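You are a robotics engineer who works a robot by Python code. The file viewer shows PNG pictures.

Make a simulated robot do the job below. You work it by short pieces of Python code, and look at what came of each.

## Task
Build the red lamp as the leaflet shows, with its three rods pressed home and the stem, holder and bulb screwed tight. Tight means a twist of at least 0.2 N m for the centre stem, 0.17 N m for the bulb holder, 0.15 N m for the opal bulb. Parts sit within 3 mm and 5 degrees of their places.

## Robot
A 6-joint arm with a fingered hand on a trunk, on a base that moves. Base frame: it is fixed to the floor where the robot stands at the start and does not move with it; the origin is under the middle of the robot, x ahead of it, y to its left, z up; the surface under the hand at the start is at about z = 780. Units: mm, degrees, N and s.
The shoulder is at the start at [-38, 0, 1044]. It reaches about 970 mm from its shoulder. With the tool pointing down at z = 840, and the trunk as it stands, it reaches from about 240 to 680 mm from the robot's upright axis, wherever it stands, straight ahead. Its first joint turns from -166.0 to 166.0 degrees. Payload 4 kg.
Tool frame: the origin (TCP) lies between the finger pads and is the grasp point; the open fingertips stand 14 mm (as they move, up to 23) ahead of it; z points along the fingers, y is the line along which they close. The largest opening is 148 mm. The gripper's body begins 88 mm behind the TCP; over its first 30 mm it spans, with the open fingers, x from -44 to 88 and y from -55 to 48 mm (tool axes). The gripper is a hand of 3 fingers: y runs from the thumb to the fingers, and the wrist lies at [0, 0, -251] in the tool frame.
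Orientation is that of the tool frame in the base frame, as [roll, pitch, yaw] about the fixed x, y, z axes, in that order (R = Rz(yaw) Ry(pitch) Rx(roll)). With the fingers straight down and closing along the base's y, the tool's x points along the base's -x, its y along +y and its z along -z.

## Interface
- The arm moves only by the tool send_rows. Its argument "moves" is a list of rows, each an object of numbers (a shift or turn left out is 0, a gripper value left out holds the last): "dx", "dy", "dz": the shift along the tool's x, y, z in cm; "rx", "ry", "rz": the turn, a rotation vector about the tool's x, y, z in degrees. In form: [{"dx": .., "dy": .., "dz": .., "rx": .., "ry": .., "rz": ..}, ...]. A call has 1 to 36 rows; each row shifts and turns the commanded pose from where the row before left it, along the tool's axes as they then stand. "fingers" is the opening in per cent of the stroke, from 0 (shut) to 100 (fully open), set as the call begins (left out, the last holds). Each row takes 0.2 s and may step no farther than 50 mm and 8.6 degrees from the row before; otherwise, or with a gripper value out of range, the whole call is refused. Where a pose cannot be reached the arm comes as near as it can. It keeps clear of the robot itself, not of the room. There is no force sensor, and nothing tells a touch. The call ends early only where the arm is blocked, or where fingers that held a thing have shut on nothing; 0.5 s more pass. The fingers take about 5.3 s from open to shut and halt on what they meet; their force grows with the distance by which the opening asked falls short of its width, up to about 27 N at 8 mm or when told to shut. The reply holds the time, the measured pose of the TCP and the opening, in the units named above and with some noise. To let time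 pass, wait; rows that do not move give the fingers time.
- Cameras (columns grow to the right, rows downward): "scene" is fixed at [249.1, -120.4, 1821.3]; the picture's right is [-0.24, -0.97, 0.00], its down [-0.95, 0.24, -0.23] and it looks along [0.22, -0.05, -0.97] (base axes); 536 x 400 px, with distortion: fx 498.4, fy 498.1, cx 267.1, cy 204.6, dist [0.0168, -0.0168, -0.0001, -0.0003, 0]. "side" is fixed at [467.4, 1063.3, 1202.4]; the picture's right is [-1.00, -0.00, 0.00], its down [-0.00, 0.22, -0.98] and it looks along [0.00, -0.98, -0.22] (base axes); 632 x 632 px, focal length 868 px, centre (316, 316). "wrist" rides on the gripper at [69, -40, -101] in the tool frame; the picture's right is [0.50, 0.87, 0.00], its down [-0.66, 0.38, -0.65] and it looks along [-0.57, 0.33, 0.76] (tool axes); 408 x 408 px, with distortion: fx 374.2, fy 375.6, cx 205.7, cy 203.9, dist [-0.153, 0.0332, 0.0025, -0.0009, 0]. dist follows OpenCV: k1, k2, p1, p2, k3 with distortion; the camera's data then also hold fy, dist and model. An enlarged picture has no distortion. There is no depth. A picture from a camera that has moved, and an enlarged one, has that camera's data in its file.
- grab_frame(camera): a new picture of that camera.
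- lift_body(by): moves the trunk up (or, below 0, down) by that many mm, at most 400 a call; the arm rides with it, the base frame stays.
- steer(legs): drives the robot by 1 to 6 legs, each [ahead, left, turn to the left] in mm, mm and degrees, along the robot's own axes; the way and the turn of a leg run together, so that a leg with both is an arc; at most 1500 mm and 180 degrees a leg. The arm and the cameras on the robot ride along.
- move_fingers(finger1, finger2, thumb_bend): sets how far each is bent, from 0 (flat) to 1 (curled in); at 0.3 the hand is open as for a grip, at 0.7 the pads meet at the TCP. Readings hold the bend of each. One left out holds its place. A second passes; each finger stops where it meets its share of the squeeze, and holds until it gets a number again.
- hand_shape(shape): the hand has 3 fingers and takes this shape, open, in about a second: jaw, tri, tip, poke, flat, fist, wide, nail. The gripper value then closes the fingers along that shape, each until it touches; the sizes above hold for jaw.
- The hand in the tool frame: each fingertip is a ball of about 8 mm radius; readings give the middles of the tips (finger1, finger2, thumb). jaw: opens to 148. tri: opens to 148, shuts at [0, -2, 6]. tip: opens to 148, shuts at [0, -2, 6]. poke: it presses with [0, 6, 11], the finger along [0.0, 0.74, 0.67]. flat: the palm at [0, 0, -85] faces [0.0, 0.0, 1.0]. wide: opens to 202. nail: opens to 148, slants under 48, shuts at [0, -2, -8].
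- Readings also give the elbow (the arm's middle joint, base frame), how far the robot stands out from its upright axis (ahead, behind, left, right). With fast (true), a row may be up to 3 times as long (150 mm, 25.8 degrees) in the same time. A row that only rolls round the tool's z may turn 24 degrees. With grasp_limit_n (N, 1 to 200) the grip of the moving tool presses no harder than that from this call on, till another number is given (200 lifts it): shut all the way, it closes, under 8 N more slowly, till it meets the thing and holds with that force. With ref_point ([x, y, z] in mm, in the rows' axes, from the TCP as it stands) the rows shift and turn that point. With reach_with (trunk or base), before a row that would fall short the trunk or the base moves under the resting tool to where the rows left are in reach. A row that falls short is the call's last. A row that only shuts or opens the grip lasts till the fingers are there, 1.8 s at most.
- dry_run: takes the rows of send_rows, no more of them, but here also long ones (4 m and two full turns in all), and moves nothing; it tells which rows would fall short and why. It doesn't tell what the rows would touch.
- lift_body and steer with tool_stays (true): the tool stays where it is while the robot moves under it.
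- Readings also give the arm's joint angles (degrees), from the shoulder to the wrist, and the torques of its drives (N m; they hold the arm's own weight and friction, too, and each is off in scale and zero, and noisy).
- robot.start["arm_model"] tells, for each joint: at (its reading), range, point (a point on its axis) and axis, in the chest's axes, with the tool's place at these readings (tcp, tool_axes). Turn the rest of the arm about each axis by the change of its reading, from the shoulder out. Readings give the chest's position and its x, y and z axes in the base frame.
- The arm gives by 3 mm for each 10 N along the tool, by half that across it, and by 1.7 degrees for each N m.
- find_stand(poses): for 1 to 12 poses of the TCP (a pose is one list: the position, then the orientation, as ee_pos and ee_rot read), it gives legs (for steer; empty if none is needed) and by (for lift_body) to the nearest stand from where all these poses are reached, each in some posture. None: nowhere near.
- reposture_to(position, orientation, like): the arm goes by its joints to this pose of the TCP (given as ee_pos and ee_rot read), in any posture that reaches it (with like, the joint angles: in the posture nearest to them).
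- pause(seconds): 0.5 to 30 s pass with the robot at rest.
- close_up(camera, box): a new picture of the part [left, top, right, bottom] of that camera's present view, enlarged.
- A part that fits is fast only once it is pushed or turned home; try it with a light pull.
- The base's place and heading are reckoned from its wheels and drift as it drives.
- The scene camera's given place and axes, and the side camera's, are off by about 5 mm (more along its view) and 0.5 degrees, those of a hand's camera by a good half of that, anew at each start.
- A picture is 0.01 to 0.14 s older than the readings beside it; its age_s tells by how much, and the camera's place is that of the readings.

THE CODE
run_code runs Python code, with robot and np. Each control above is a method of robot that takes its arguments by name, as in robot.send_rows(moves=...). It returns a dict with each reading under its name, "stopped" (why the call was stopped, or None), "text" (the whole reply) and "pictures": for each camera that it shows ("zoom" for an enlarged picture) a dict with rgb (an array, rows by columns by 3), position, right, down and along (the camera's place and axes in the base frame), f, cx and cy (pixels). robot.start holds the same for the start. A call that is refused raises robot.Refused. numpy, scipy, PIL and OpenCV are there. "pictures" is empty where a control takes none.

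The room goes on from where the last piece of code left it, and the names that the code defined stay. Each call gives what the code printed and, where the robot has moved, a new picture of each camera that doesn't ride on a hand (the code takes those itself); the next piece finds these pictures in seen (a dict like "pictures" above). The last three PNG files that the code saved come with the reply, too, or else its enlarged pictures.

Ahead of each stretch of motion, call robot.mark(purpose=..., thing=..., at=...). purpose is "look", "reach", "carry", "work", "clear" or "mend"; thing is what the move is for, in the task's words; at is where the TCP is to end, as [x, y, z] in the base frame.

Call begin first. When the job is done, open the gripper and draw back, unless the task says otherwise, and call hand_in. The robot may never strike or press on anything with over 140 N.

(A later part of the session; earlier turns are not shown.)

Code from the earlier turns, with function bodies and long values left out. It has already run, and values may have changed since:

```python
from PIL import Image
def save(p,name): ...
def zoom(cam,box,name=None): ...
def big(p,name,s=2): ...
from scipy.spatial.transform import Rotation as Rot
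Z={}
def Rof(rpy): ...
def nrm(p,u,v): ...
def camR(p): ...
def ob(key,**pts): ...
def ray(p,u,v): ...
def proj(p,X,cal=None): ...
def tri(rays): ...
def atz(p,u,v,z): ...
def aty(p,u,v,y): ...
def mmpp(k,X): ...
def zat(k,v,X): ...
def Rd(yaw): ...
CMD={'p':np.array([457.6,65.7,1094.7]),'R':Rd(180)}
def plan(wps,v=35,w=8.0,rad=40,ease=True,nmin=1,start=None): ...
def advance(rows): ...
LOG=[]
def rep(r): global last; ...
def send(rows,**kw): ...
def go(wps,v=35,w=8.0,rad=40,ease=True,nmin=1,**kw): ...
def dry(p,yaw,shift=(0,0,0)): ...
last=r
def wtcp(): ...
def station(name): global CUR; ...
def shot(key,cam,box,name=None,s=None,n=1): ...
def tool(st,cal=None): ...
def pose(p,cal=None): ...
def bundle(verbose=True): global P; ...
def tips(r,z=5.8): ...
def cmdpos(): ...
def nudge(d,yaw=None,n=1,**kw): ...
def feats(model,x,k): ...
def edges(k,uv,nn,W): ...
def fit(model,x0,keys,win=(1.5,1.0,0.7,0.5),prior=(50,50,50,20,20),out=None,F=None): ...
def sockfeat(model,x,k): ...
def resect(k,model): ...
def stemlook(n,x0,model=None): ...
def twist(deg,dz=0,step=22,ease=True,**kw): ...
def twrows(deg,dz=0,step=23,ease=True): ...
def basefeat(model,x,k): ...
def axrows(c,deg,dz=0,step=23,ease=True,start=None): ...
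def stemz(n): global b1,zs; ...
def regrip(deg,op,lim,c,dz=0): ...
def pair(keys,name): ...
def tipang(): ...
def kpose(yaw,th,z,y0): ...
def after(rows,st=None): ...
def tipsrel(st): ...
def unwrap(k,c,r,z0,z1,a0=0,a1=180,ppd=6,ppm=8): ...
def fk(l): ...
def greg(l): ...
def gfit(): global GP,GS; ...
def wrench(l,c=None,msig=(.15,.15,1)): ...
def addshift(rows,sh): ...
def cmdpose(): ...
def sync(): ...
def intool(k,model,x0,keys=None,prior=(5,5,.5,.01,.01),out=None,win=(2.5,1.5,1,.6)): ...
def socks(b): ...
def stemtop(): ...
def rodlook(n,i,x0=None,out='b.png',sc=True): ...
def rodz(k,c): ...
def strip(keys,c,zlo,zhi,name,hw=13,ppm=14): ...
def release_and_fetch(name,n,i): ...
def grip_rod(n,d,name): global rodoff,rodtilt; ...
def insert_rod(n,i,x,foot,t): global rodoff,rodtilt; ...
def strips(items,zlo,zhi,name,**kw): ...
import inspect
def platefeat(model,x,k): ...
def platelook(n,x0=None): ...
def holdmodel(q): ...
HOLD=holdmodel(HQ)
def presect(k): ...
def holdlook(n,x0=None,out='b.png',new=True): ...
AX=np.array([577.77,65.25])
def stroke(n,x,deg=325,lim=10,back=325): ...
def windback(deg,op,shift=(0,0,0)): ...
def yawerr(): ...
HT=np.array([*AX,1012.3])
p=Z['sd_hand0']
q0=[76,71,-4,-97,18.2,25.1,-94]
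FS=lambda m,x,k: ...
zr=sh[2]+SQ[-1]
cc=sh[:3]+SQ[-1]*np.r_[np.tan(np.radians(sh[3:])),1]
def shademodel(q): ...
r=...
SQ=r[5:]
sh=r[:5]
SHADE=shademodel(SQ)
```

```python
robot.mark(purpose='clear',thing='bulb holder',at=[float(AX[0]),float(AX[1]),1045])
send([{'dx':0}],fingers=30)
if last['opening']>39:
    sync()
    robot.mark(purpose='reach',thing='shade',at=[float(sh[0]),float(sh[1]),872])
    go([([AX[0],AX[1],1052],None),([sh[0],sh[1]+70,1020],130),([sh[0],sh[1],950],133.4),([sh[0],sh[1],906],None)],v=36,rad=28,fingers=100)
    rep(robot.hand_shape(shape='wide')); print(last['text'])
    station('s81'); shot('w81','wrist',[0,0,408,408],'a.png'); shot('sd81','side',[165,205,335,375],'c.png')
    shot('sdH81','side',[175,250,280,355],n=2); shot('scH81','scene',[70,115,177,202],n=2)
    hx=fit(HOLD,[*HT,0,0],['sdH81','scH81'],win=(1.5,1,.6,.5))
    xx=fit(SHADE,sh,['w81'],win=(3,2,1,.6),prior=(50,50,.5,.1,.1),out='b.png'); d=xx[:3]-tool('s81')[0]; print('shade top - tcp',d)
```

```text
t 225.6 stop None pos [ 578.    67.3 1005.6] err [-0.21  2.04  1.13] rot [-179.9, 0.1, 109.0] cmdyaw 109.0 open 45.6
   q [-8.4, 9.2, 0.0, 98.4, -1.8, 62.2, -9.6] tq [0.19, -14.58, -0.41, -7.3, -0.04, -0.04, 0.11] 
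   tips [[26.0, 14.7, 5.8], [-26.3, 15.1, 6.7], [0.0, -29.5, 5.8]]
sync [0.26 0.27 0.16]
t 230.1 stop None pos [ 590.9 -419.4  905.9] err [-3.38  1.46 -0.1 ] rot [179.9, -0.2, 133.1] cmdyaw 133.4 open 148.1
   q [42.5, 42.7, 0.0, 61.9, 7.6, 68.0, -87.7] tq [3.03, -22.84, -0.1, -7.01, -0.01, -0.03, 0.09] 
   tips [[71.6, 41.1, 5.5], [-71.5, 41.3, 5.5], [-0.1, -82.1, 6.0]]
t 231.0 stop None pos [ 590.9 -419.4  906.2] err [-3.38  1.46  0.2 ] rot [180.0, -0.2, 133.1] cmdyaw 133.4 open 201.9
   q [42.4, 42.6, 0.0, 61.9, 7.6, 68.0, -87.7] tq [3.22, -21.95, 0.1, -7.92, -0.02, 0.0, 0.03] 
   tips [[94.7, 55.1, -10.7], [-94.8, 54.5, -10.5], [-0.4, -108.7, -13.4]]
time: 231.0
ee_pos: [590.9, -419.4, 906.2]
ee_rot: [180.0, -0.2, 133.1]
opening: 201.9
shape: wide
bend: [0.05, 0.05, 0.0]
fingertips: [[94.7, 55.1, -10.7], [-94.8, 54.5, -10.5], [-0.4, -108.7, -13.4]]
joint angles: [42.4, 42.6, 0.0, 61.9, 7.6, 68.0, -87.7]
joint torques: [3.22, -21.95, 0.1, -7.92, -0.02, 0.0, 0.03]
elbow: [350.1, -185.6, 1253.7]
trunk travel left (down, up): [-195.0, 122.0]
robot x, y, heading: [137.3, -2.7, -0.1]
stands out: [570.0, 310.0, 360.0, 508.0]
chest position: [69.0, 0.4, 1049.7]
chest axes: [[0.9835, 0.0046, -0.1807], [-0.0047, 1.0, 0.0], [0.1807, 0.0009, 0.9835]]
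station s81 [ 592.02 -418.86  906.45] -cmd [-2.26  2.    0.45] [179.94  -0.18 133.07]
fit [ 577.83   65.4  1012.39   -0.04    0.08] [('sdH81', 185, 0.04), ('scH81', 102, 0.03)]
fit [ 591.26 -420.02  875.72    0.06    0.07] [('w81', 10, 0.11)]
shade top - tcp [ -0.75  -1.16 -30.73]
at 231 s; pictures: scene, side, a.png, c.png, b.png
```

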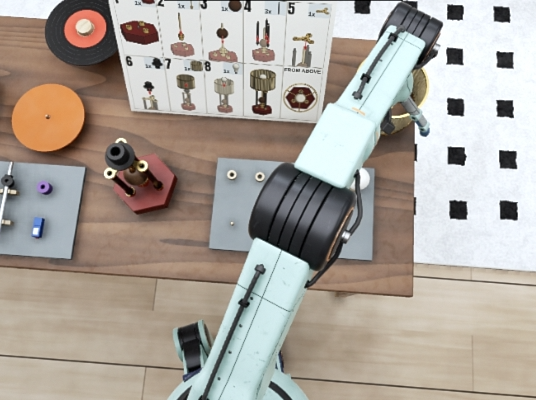

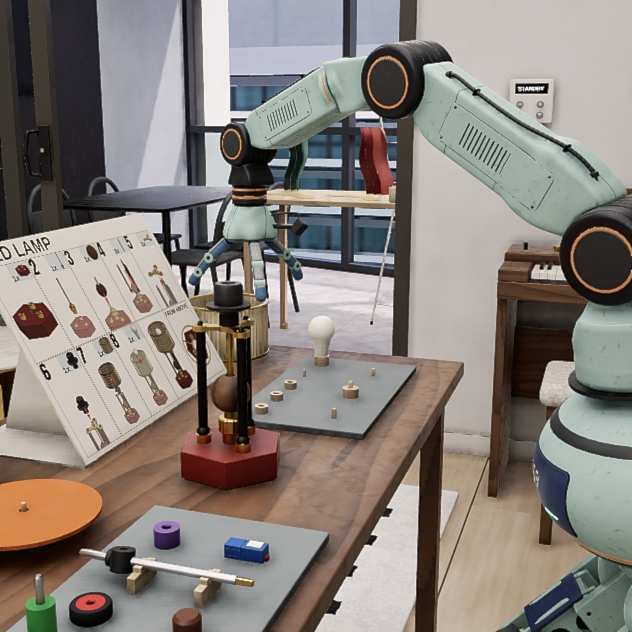

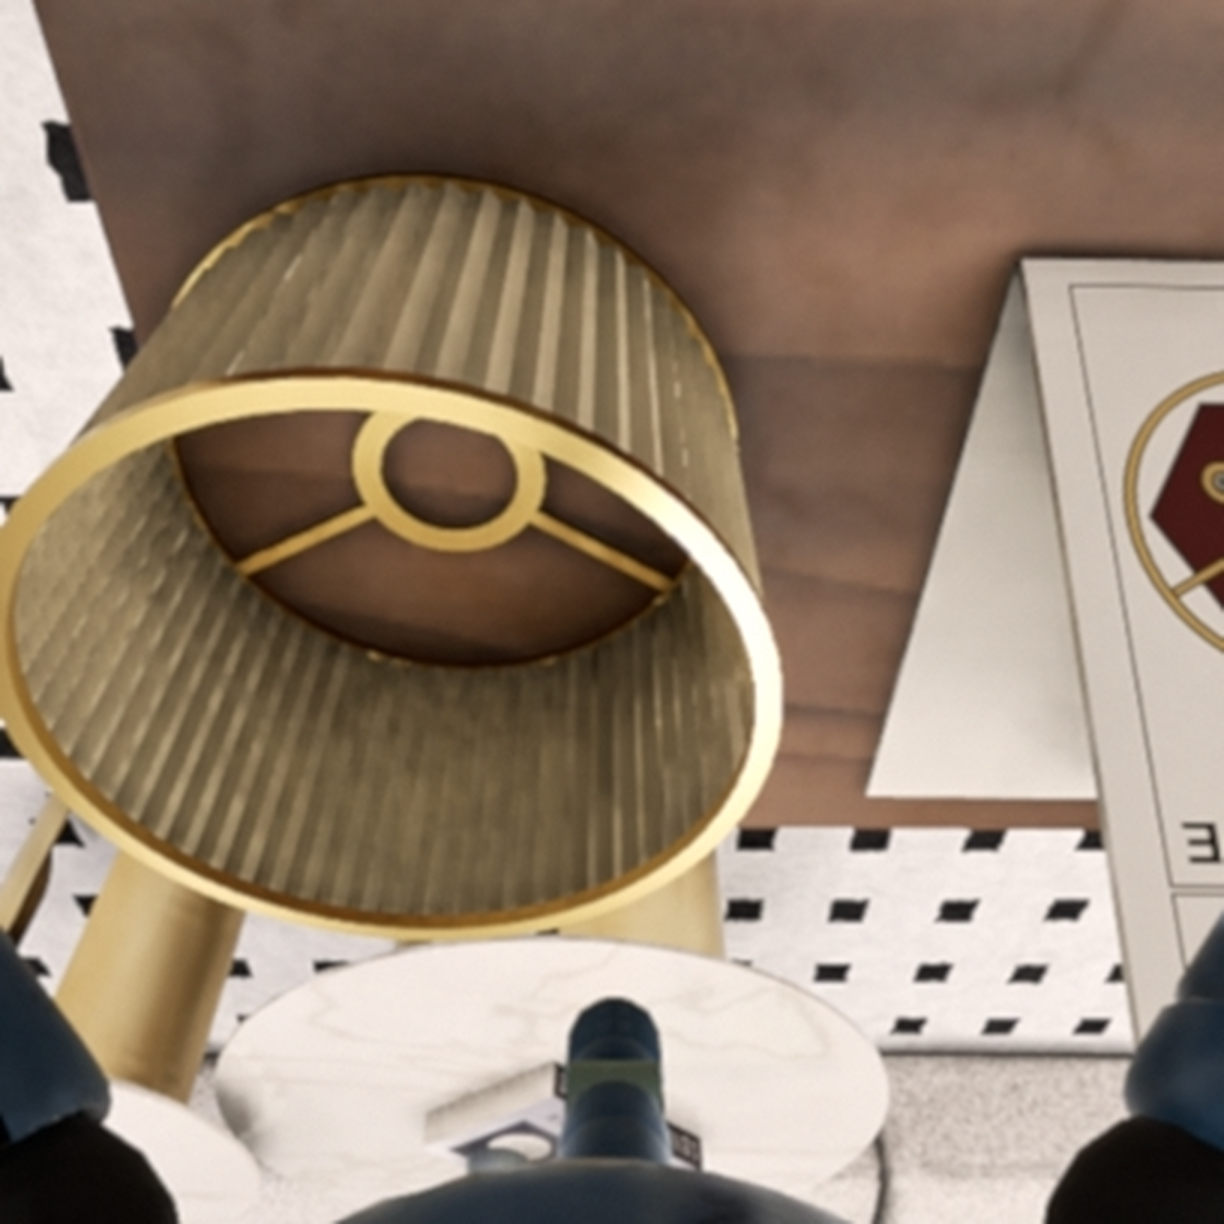

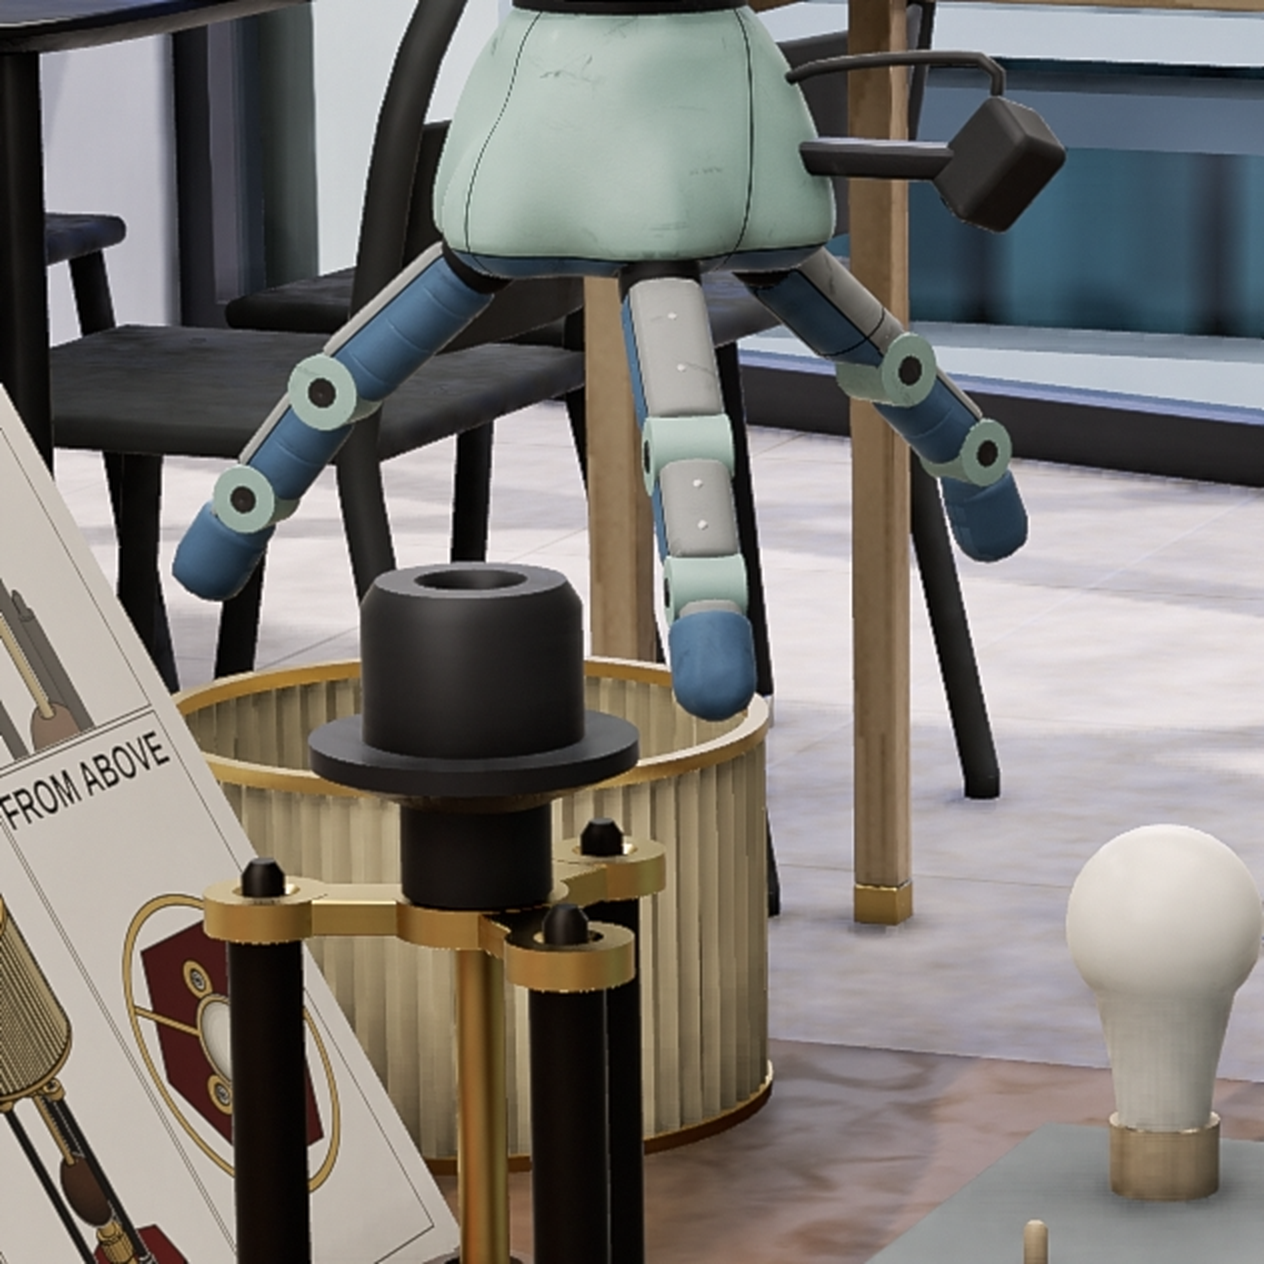

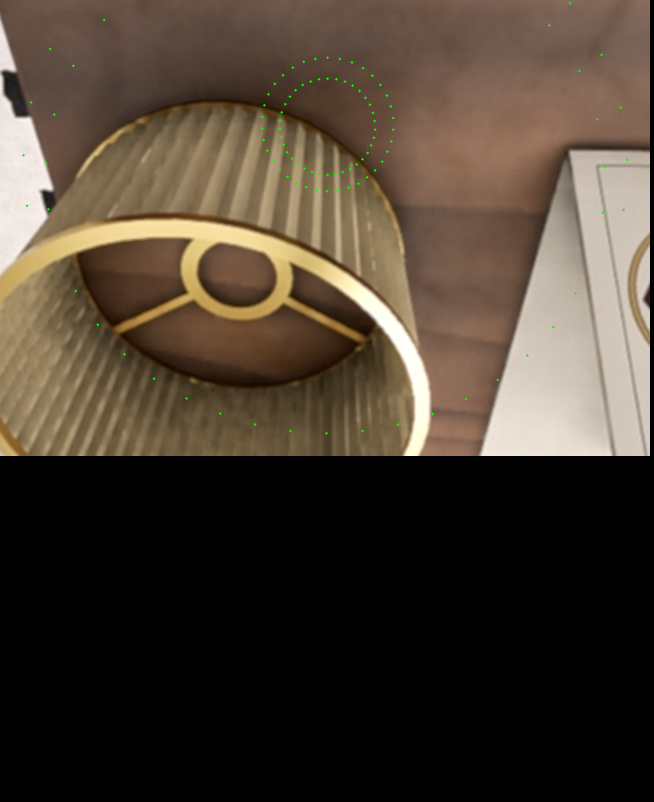

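```python
q=atz('w81',449,468,784.3); print(q)
shot('w81b','wrist',[0,0,408,408]); shot('sd81b','side',[165,265,290,390],'c.png'); shot('sc81','scene',[330,10,490,170],'a.png')
SHW=[('circ',75.93,0,0,350,'wr si sc'),('circ',70.85,0,0,350,'wr si sc'),('circ',75.93,-4,-80,80,'si'),('circ',75.93,-95.1,-50,50,'wr si sc'),('circ',18.2,-91.4,0,350,'sc wr'),('circ',25.12,-91.4,0,350,'sc wr')]
x1=fit(SHW,[q[0],q[1],875.7,0,0],['w81'],win=(3,2,1,.6),prior=(50,50,.5,.1,.1))
x2=fit(SHW,x1,['w81b'],win=(3,2,1,.6),prior=(50,50,.5,.1,.1))
x3=fit(SHW,x1,['sd81b','sc81'],win=(2,1,.6),prior=(50,50,.5,.1,.1))
x4=fit(SHW,x1,['w81b','sd81b','sc81'],win=(2,1,.6),prior=(50,50,.5,.1,.1),out='b.png')
for uv in [(245,568),(368,515),(532,517),(668,584)]:
    q=atz('w81',*uv,784.3); print(q, np.degrees(np.arctan2(q[1]-x1[1],q[0]-x1[0])))
```

```text
[ 640.43 -478.34  784.3 ]
fit [ 642.29 -479.14  875.44   -0.     -0.02] [('w81', 138, 0.13)]
fit [ 642.31 -479.17  875.4    -0.02   -0.03] [('w81b', 138, 0.14)]
fit [ 641.76 -479.04  875.8     0.      0.01] [('sd81b', 55, 0.08), ('sc81', 55, 0.24)]
fit [ 642.11 -479.15  875.65   -0.02   -0.05] [('w81b', 135, 0.14), ('sd81b', 57, 0.1), ('sc81', 56, 0.42)]
[ 654.37 -546.82  784.3 ] -79.88515504472923
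[ 647.9  -505.34  784.3 ] -77.92738144107803
[ 661.62 -462.83  784.3 ] 40.149882252088766
[ 695.36 -433.32  784.3 ] 40.802962294911936
at 231 s; pictures: c.png, a.png, b.png
```

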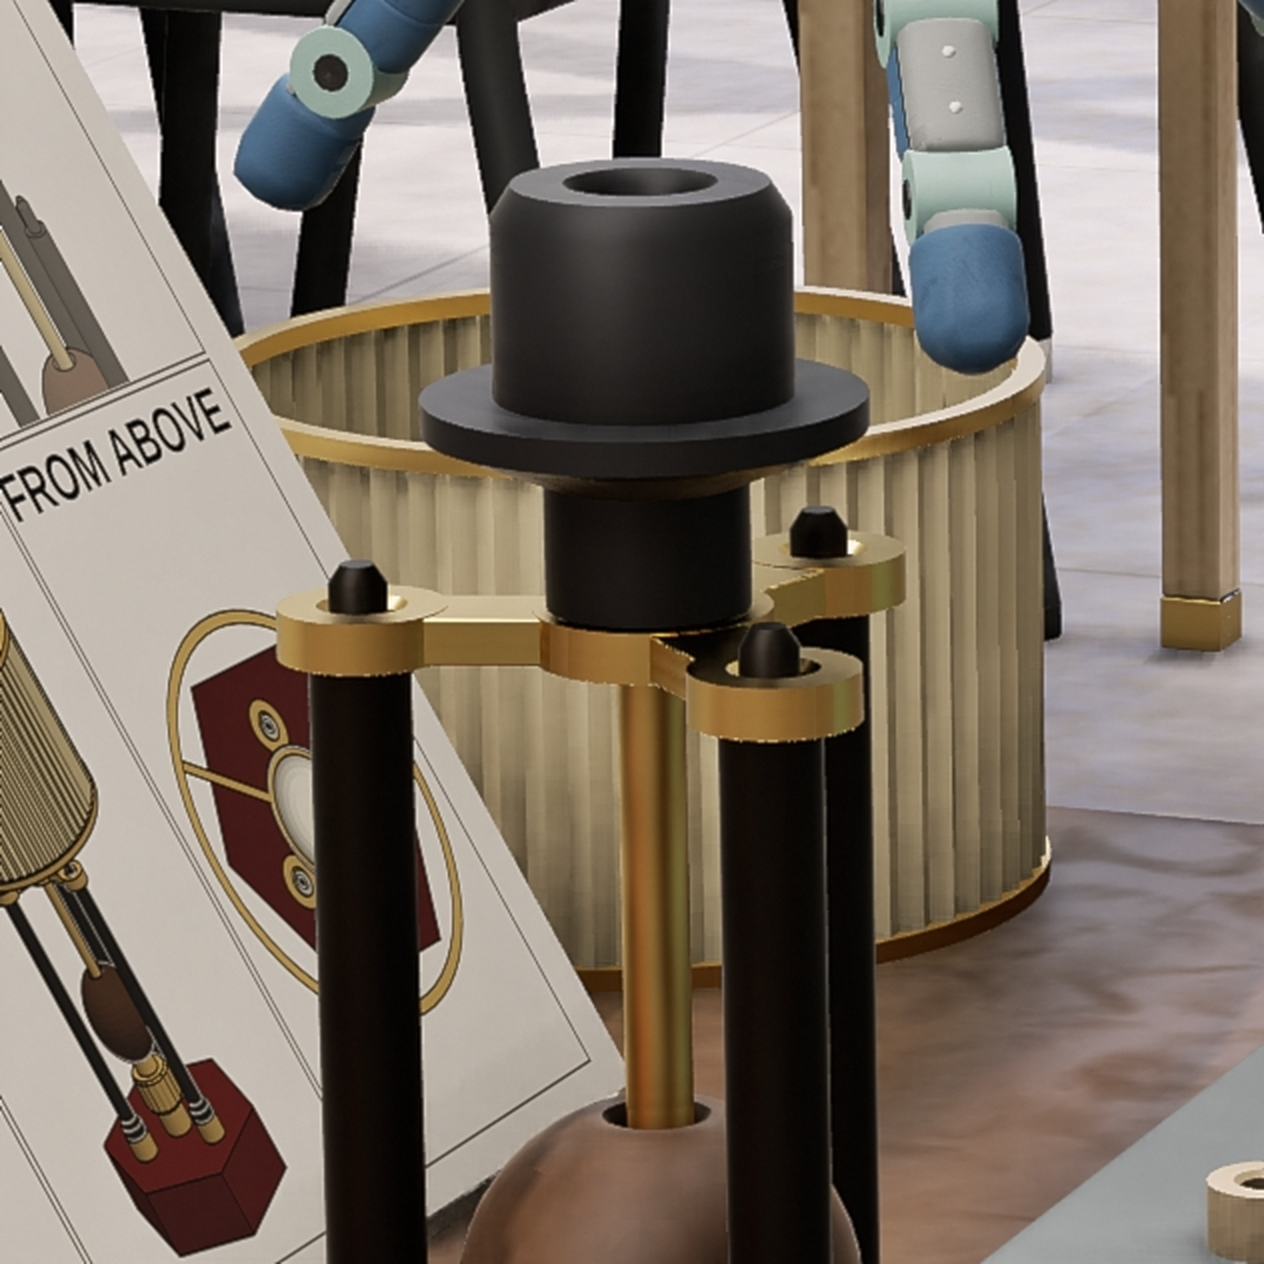

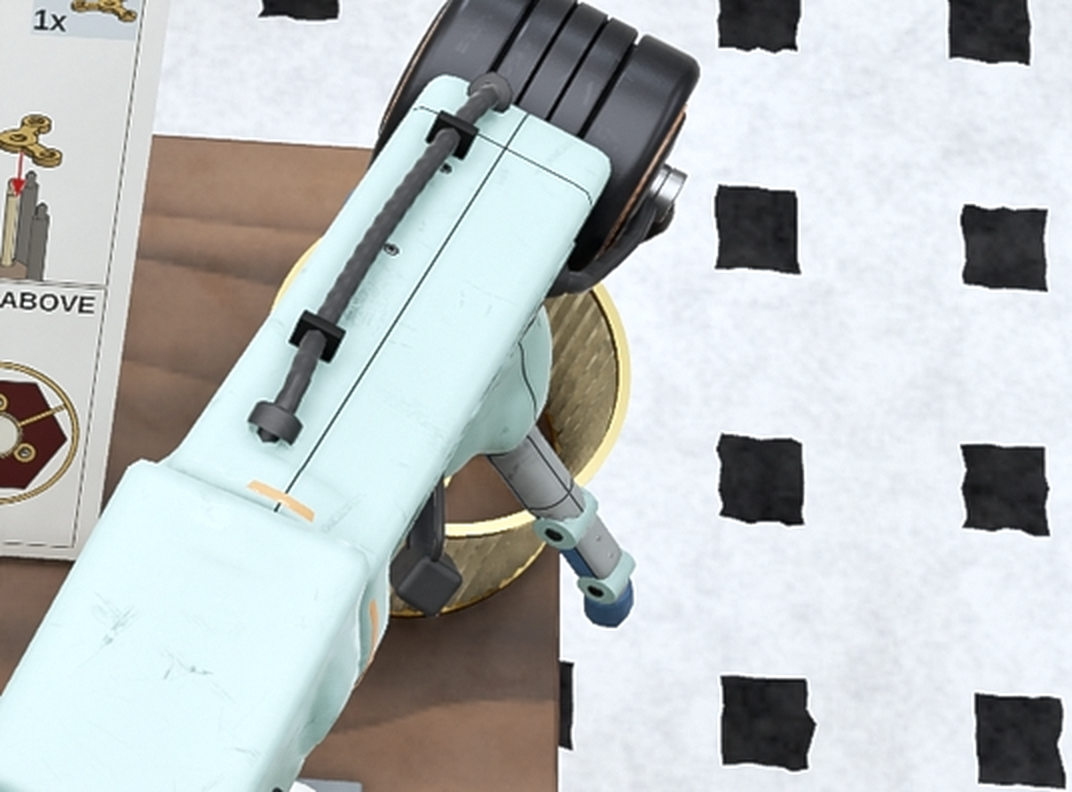

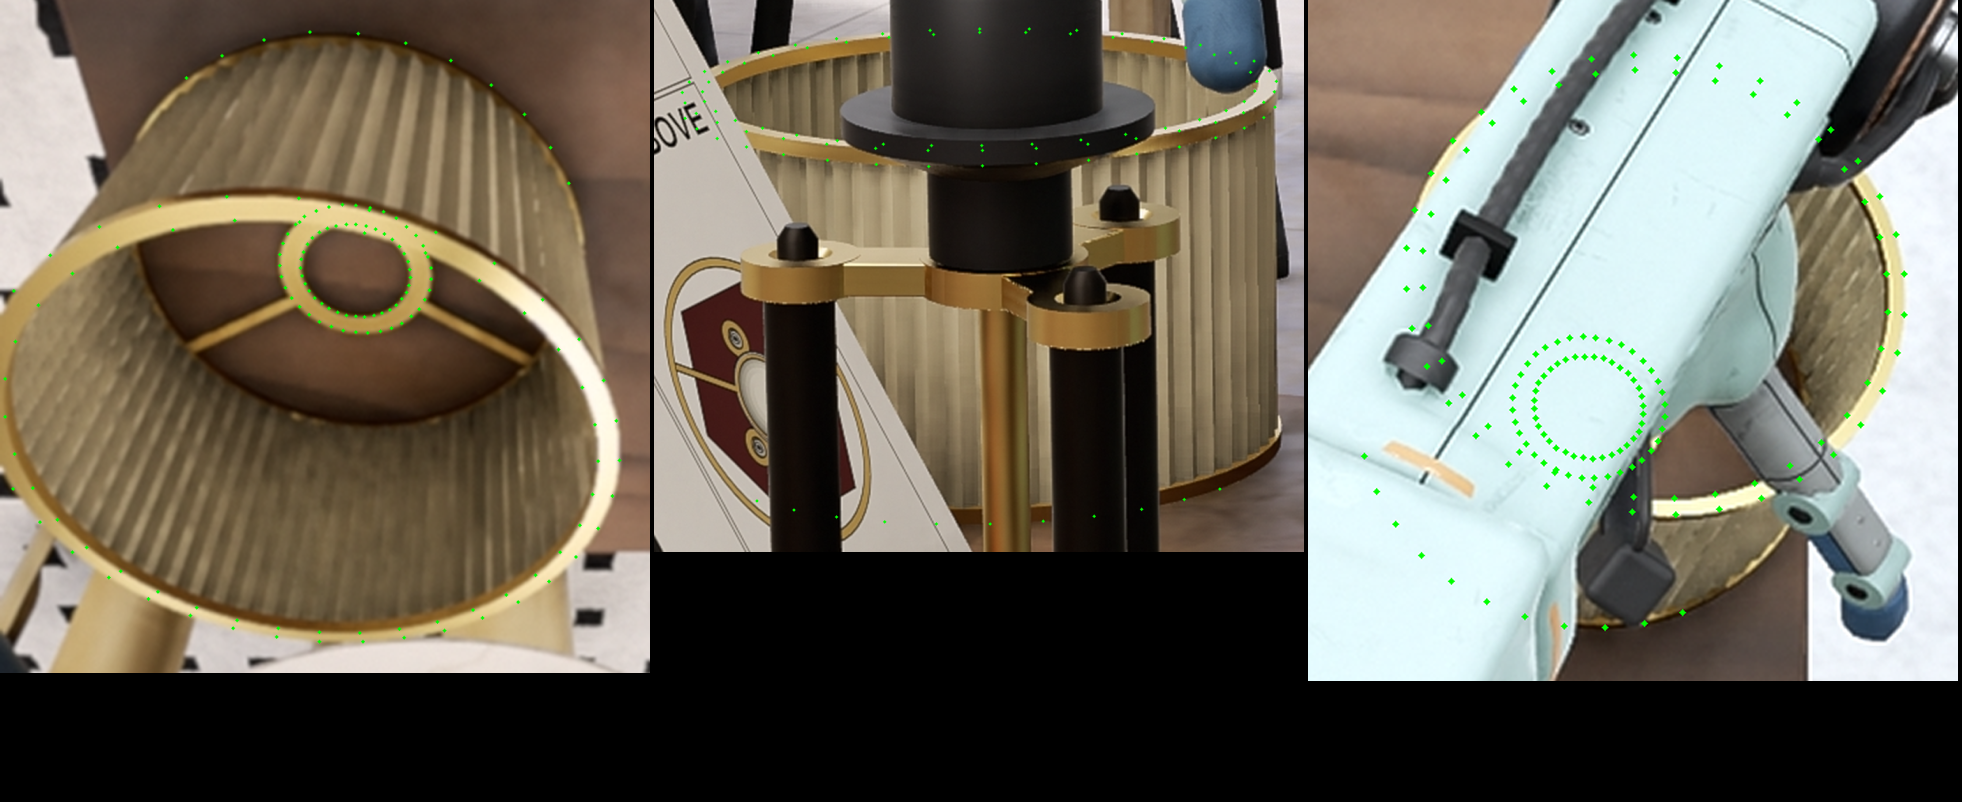

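```python
sh=x4.copy()
for z in (865,906,960,1000):
    print(z,dry([sh[0],sh[1],z],130.4)['text'])
print(robot.find_stand(poses=[[float(sh[0]),float(sh[1]),865,180,0,130.4],[float(sh[0]),float(sh[1]),920,180,0,130.4],[578,65,1120,180,0,150],[578,65,1075,180,0,150]])['text'])
```

```text
865 every row is in reach
fingertips at the last pose, as now bent (base frame): [[621.0, -372.0, 876.0], [743.0, -517.0, 876.0], [556.0, -550.0, 878.0]]
906 would fall short: row 1 (row 1: the arm is stretched; short by 6.0 mm and 0.0 degrees; the last pose is in reach with the trunk moved by 50.0 mm; with reach_with the robot looks for a place from which the rows are in reach)
fingertips at the last pose, as now bent (base frame): [[621.0, -372.0, 917.0], [743.0, -517.0, 917.0], [556.0, -550.0, 919.0]]
960 would fall short: row 1 (row 1: the arm is stretched; short by 18.0 mm and 1.0 degrees; the last pose is in reach with the trunk moved by 100.0 mm; with reach_with the robot looks for a place from which the rows are in reach)
fingertips at the last pose, as now bent (base frame): [[620.0, -372.0, 971.0], [743.0, -517.0, 971.0], [556.0, -550.0, 973.0]]
1000 would fall short: row 1 (row 1: the arm is stretched; short by 34.0 mm and 1.0 degrees; the last pose is in reach with the trunk moved by 100.0 mm; with reach_with the robot looks for a place from which the rows are in reach)
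fingertips at the last pose, as now bent (base frame): [[620.0, -372.0, 1011.0], [743.0, -517.0, 1011.0], [556.0, -550.0, 1013.0]]
legs: [[150.0, -75.0, 0.0]]
by: -100.0
at 231 s; pictures: scene, side
```

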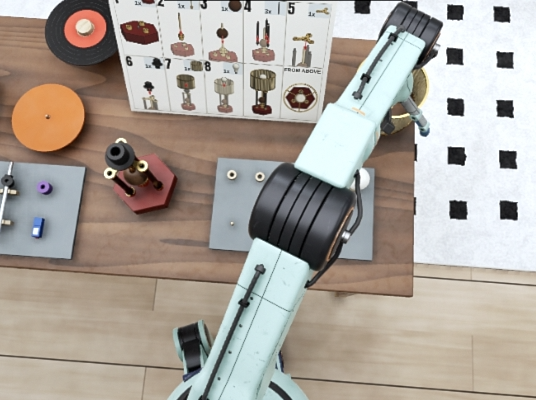

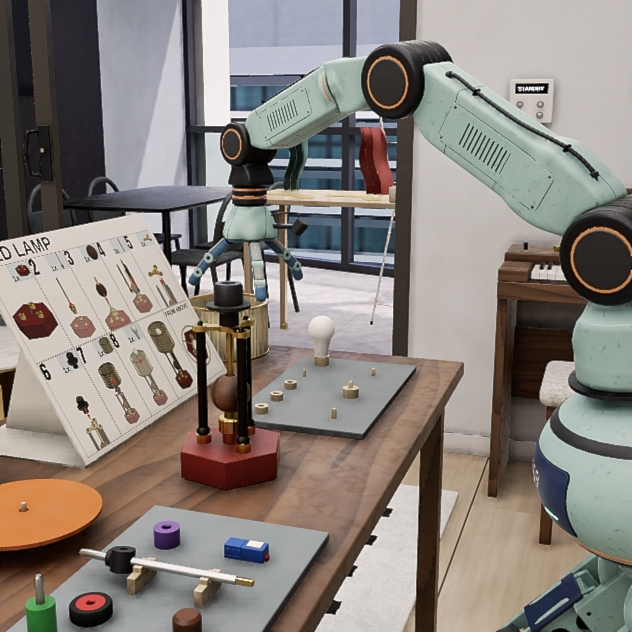

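```python
shot('scW','scene',[130,240,430,400],'a.png'); shot('sdW','side',[330,330,632,632],'b.png')
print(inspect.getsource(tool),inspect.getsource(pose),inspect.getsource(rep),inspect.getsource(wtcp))
print([ (l['time'],l['robot x, y, heading'],l['stands out']) for l in LOG[:4]], robot.start['stands out'])
```

```text
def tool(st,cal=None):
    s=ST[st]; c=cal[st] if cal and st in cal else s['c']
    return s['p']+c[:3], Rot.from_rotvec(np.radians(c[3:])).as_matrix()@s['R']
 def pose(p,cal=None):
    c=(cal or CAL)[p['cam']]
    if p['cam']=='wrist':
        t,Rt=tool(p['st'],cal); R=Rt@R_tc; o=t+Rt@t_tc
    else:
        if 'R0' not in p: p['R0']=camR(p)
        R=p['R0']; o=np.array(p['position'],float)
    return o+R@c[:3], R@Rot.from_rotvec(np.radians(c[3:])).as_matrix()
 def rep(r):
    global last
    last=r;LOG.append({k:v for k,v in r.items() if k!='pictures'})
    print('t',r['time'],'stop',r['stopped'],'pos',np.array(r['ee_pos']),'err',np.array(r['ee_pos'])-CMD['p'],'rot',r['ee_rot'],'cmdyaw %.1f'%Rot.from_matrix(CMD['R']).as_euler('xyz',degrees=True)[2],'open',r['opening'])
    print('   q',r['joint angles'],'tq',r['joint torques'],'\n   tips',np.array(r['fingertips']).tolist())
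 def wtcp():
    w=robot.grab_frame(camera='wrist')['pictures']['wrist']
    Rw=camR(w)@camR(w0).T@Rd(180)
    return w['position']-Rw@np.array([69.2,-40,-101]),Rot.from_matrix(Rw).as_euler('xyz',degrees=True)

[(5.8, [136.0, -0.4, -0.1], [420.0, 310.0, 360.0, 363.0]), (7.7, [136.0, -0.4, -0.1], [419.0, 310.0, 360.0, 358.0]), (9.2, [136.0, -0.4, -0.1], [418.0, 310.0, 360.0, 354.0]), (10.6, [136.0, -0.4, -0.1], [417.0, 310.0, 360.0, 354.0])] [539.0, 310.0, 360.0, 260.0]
at 231 s; pictures: a.png, b.png
```

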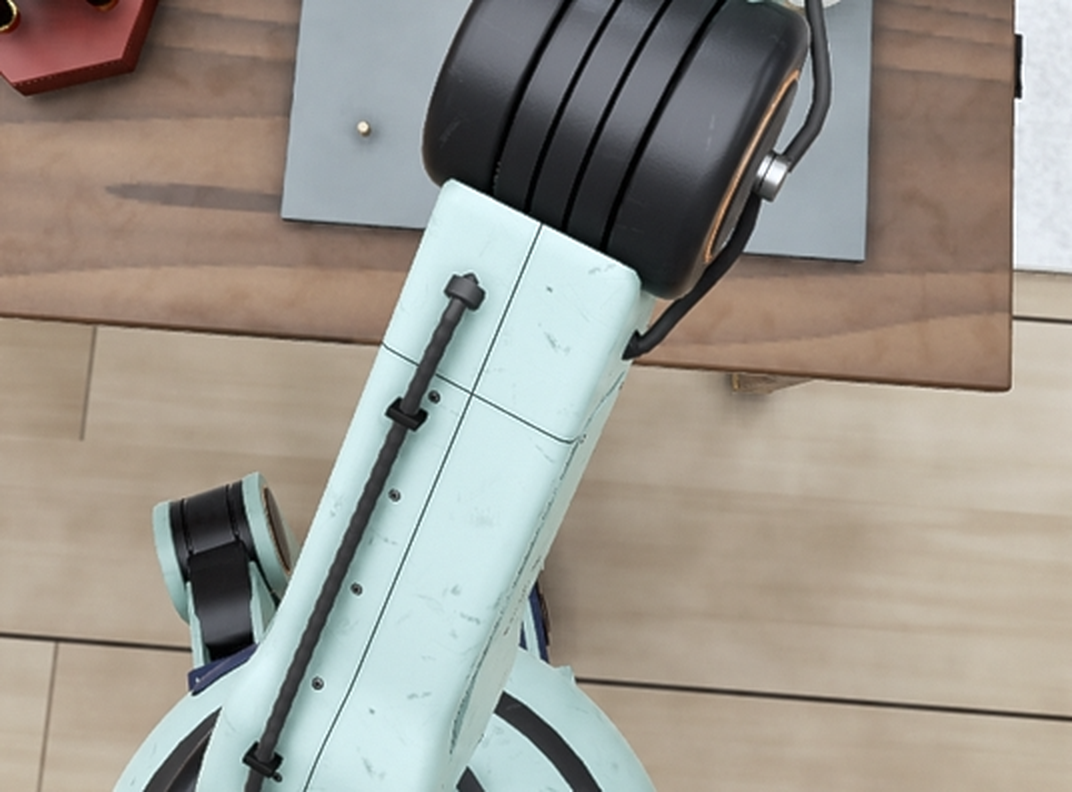

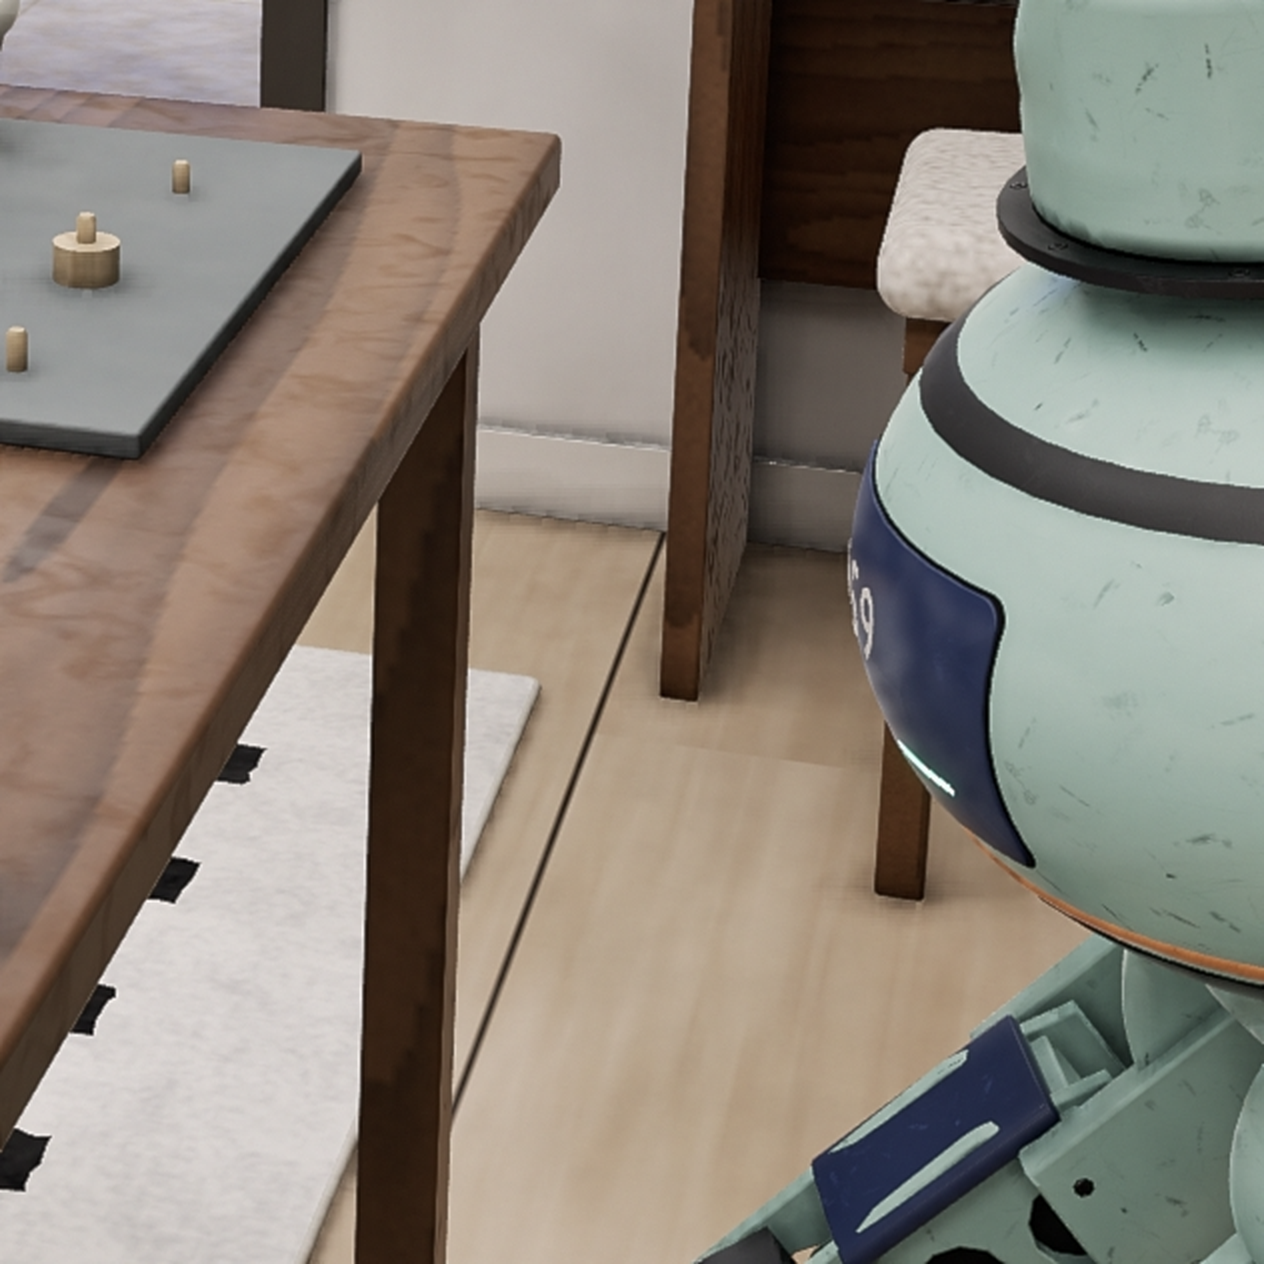

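```python
print('leg foot',atz('scW',731,390,0),atz('scW',772,393,0))
print('edge',atz('scW',0,317,780),atz('scW',1010,390,780))
for z in (0,200,330): print('knee',z,atz('scW',258,474,z),atz('scW',160,503,z))
print('belly',aty('sdW',848,560,0) , 'knee side',aty('sdW',700,1260,80))
```

```text
leg foot [ 261.71 -367.16    0.  ] [ 249.05 -406.3     0.  ]
edge [397.04 137.4  780.  ] [ 217.65 -418.27  780.  ]
knee 0 [294.59 111.62   0.  ] [290.35 211.99   0.  ]
knee 200 [289.45  85.73 200.  ] [285.69 175.07 200.  ]
knee 330 [286.12  68.9  330.  ] [282.65 151.07 330.  ]
belly [193.56   0.   762.17] knee side [245.76  80.   569.85]
at 231 s; pictures: none, as the robot has not moved
```

```python
robot.mark(purpose='reach',thing='shade',at=[float(sh[0]),float(sh[1]),872])
h0=np.array(last['robot x, y, heading'])
r=robot.steer(legs=[[45,-35,0]]); h1=np.array(r['robot x, y, heading']); print(h0,h1)
CMD['R']=Rot.from_euler('z',h1[2]-h0[2],degrees=True).as_matrix()@CMD['R']; CMD['p']=CMD['p']+np.r_[h1[:2]-h0[:2],0]
rep(r); sync()
station('s82'); shot('w82','wrist',[0,0,408,408],'a.png'); shot('sd82','side',[150,205,320,375],'c.png')
x1=fit(SHW,sh,['w82'],win=(5,3,2,1,.6),prior=(50,50,.5,.1,.1),out='b.png'); print(x1[:3]-tool('s82')[0])
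x3=fit(SHW,sh,['sd82'],win=(2,1,.6),prior=(50,.5,.5,.1,.1))
print(dry(CMD['p'],CMD['R'])['text'], CMD['p']+np.array(last['fingertips'])@CMD['R'].T)
```

```text
[137.3  -2.7  -0.1] [185.9 -29.2   0.2]
t 232.3 stop None pos [ 636.4 -454.4  906.6] err [-6.48 -7.04  0.6 ] rot [180.0, -0.3, 133.1] cmdyaw 133.7 open 201.9
   q [42.4, 42.7, 0.0, 61.8, 7.6, 68.1, -87.6] tq [3.01, -22.58, -0.41, -7.89, -0.07, 0.06, 0.05] 
   tips [[95.5, 55.3, -12.3], [-95.6, 54.5, -12.4], [-0.4, -108.7, -13.4]]
sync [-6.06 -6.3  -0.9 ]
station s82 [ 637.31 -453.68  906.04] -cmd [ 0.49 -0.01  0.94] [179.97  -0.21 133.1 ]
fit [ 641.74 -479.21  875.25   -0.01   -0.05] [('w82', 128, 0.17)]
[  4.43 -25.53 -30.79]
fit [ 641.85 -479.18  875.87    0.01    0.01] [('sd82', 63, 0.11)]
every row is in reach
fingertips at the last pose, as now bent (base frame): [[612.0, -347.0, 918.0], [742.0, -486.0, 917.0], [557.0, -528.0, 918.0]] [[ 610.82 -346.42  917.4 ]
 [ 742.27 -485.13  917.5 ]
 [ 558.51 -529.05  918.5 ]]
at 232 s; pictures: scene, side, a.png, c.png, b.png
```

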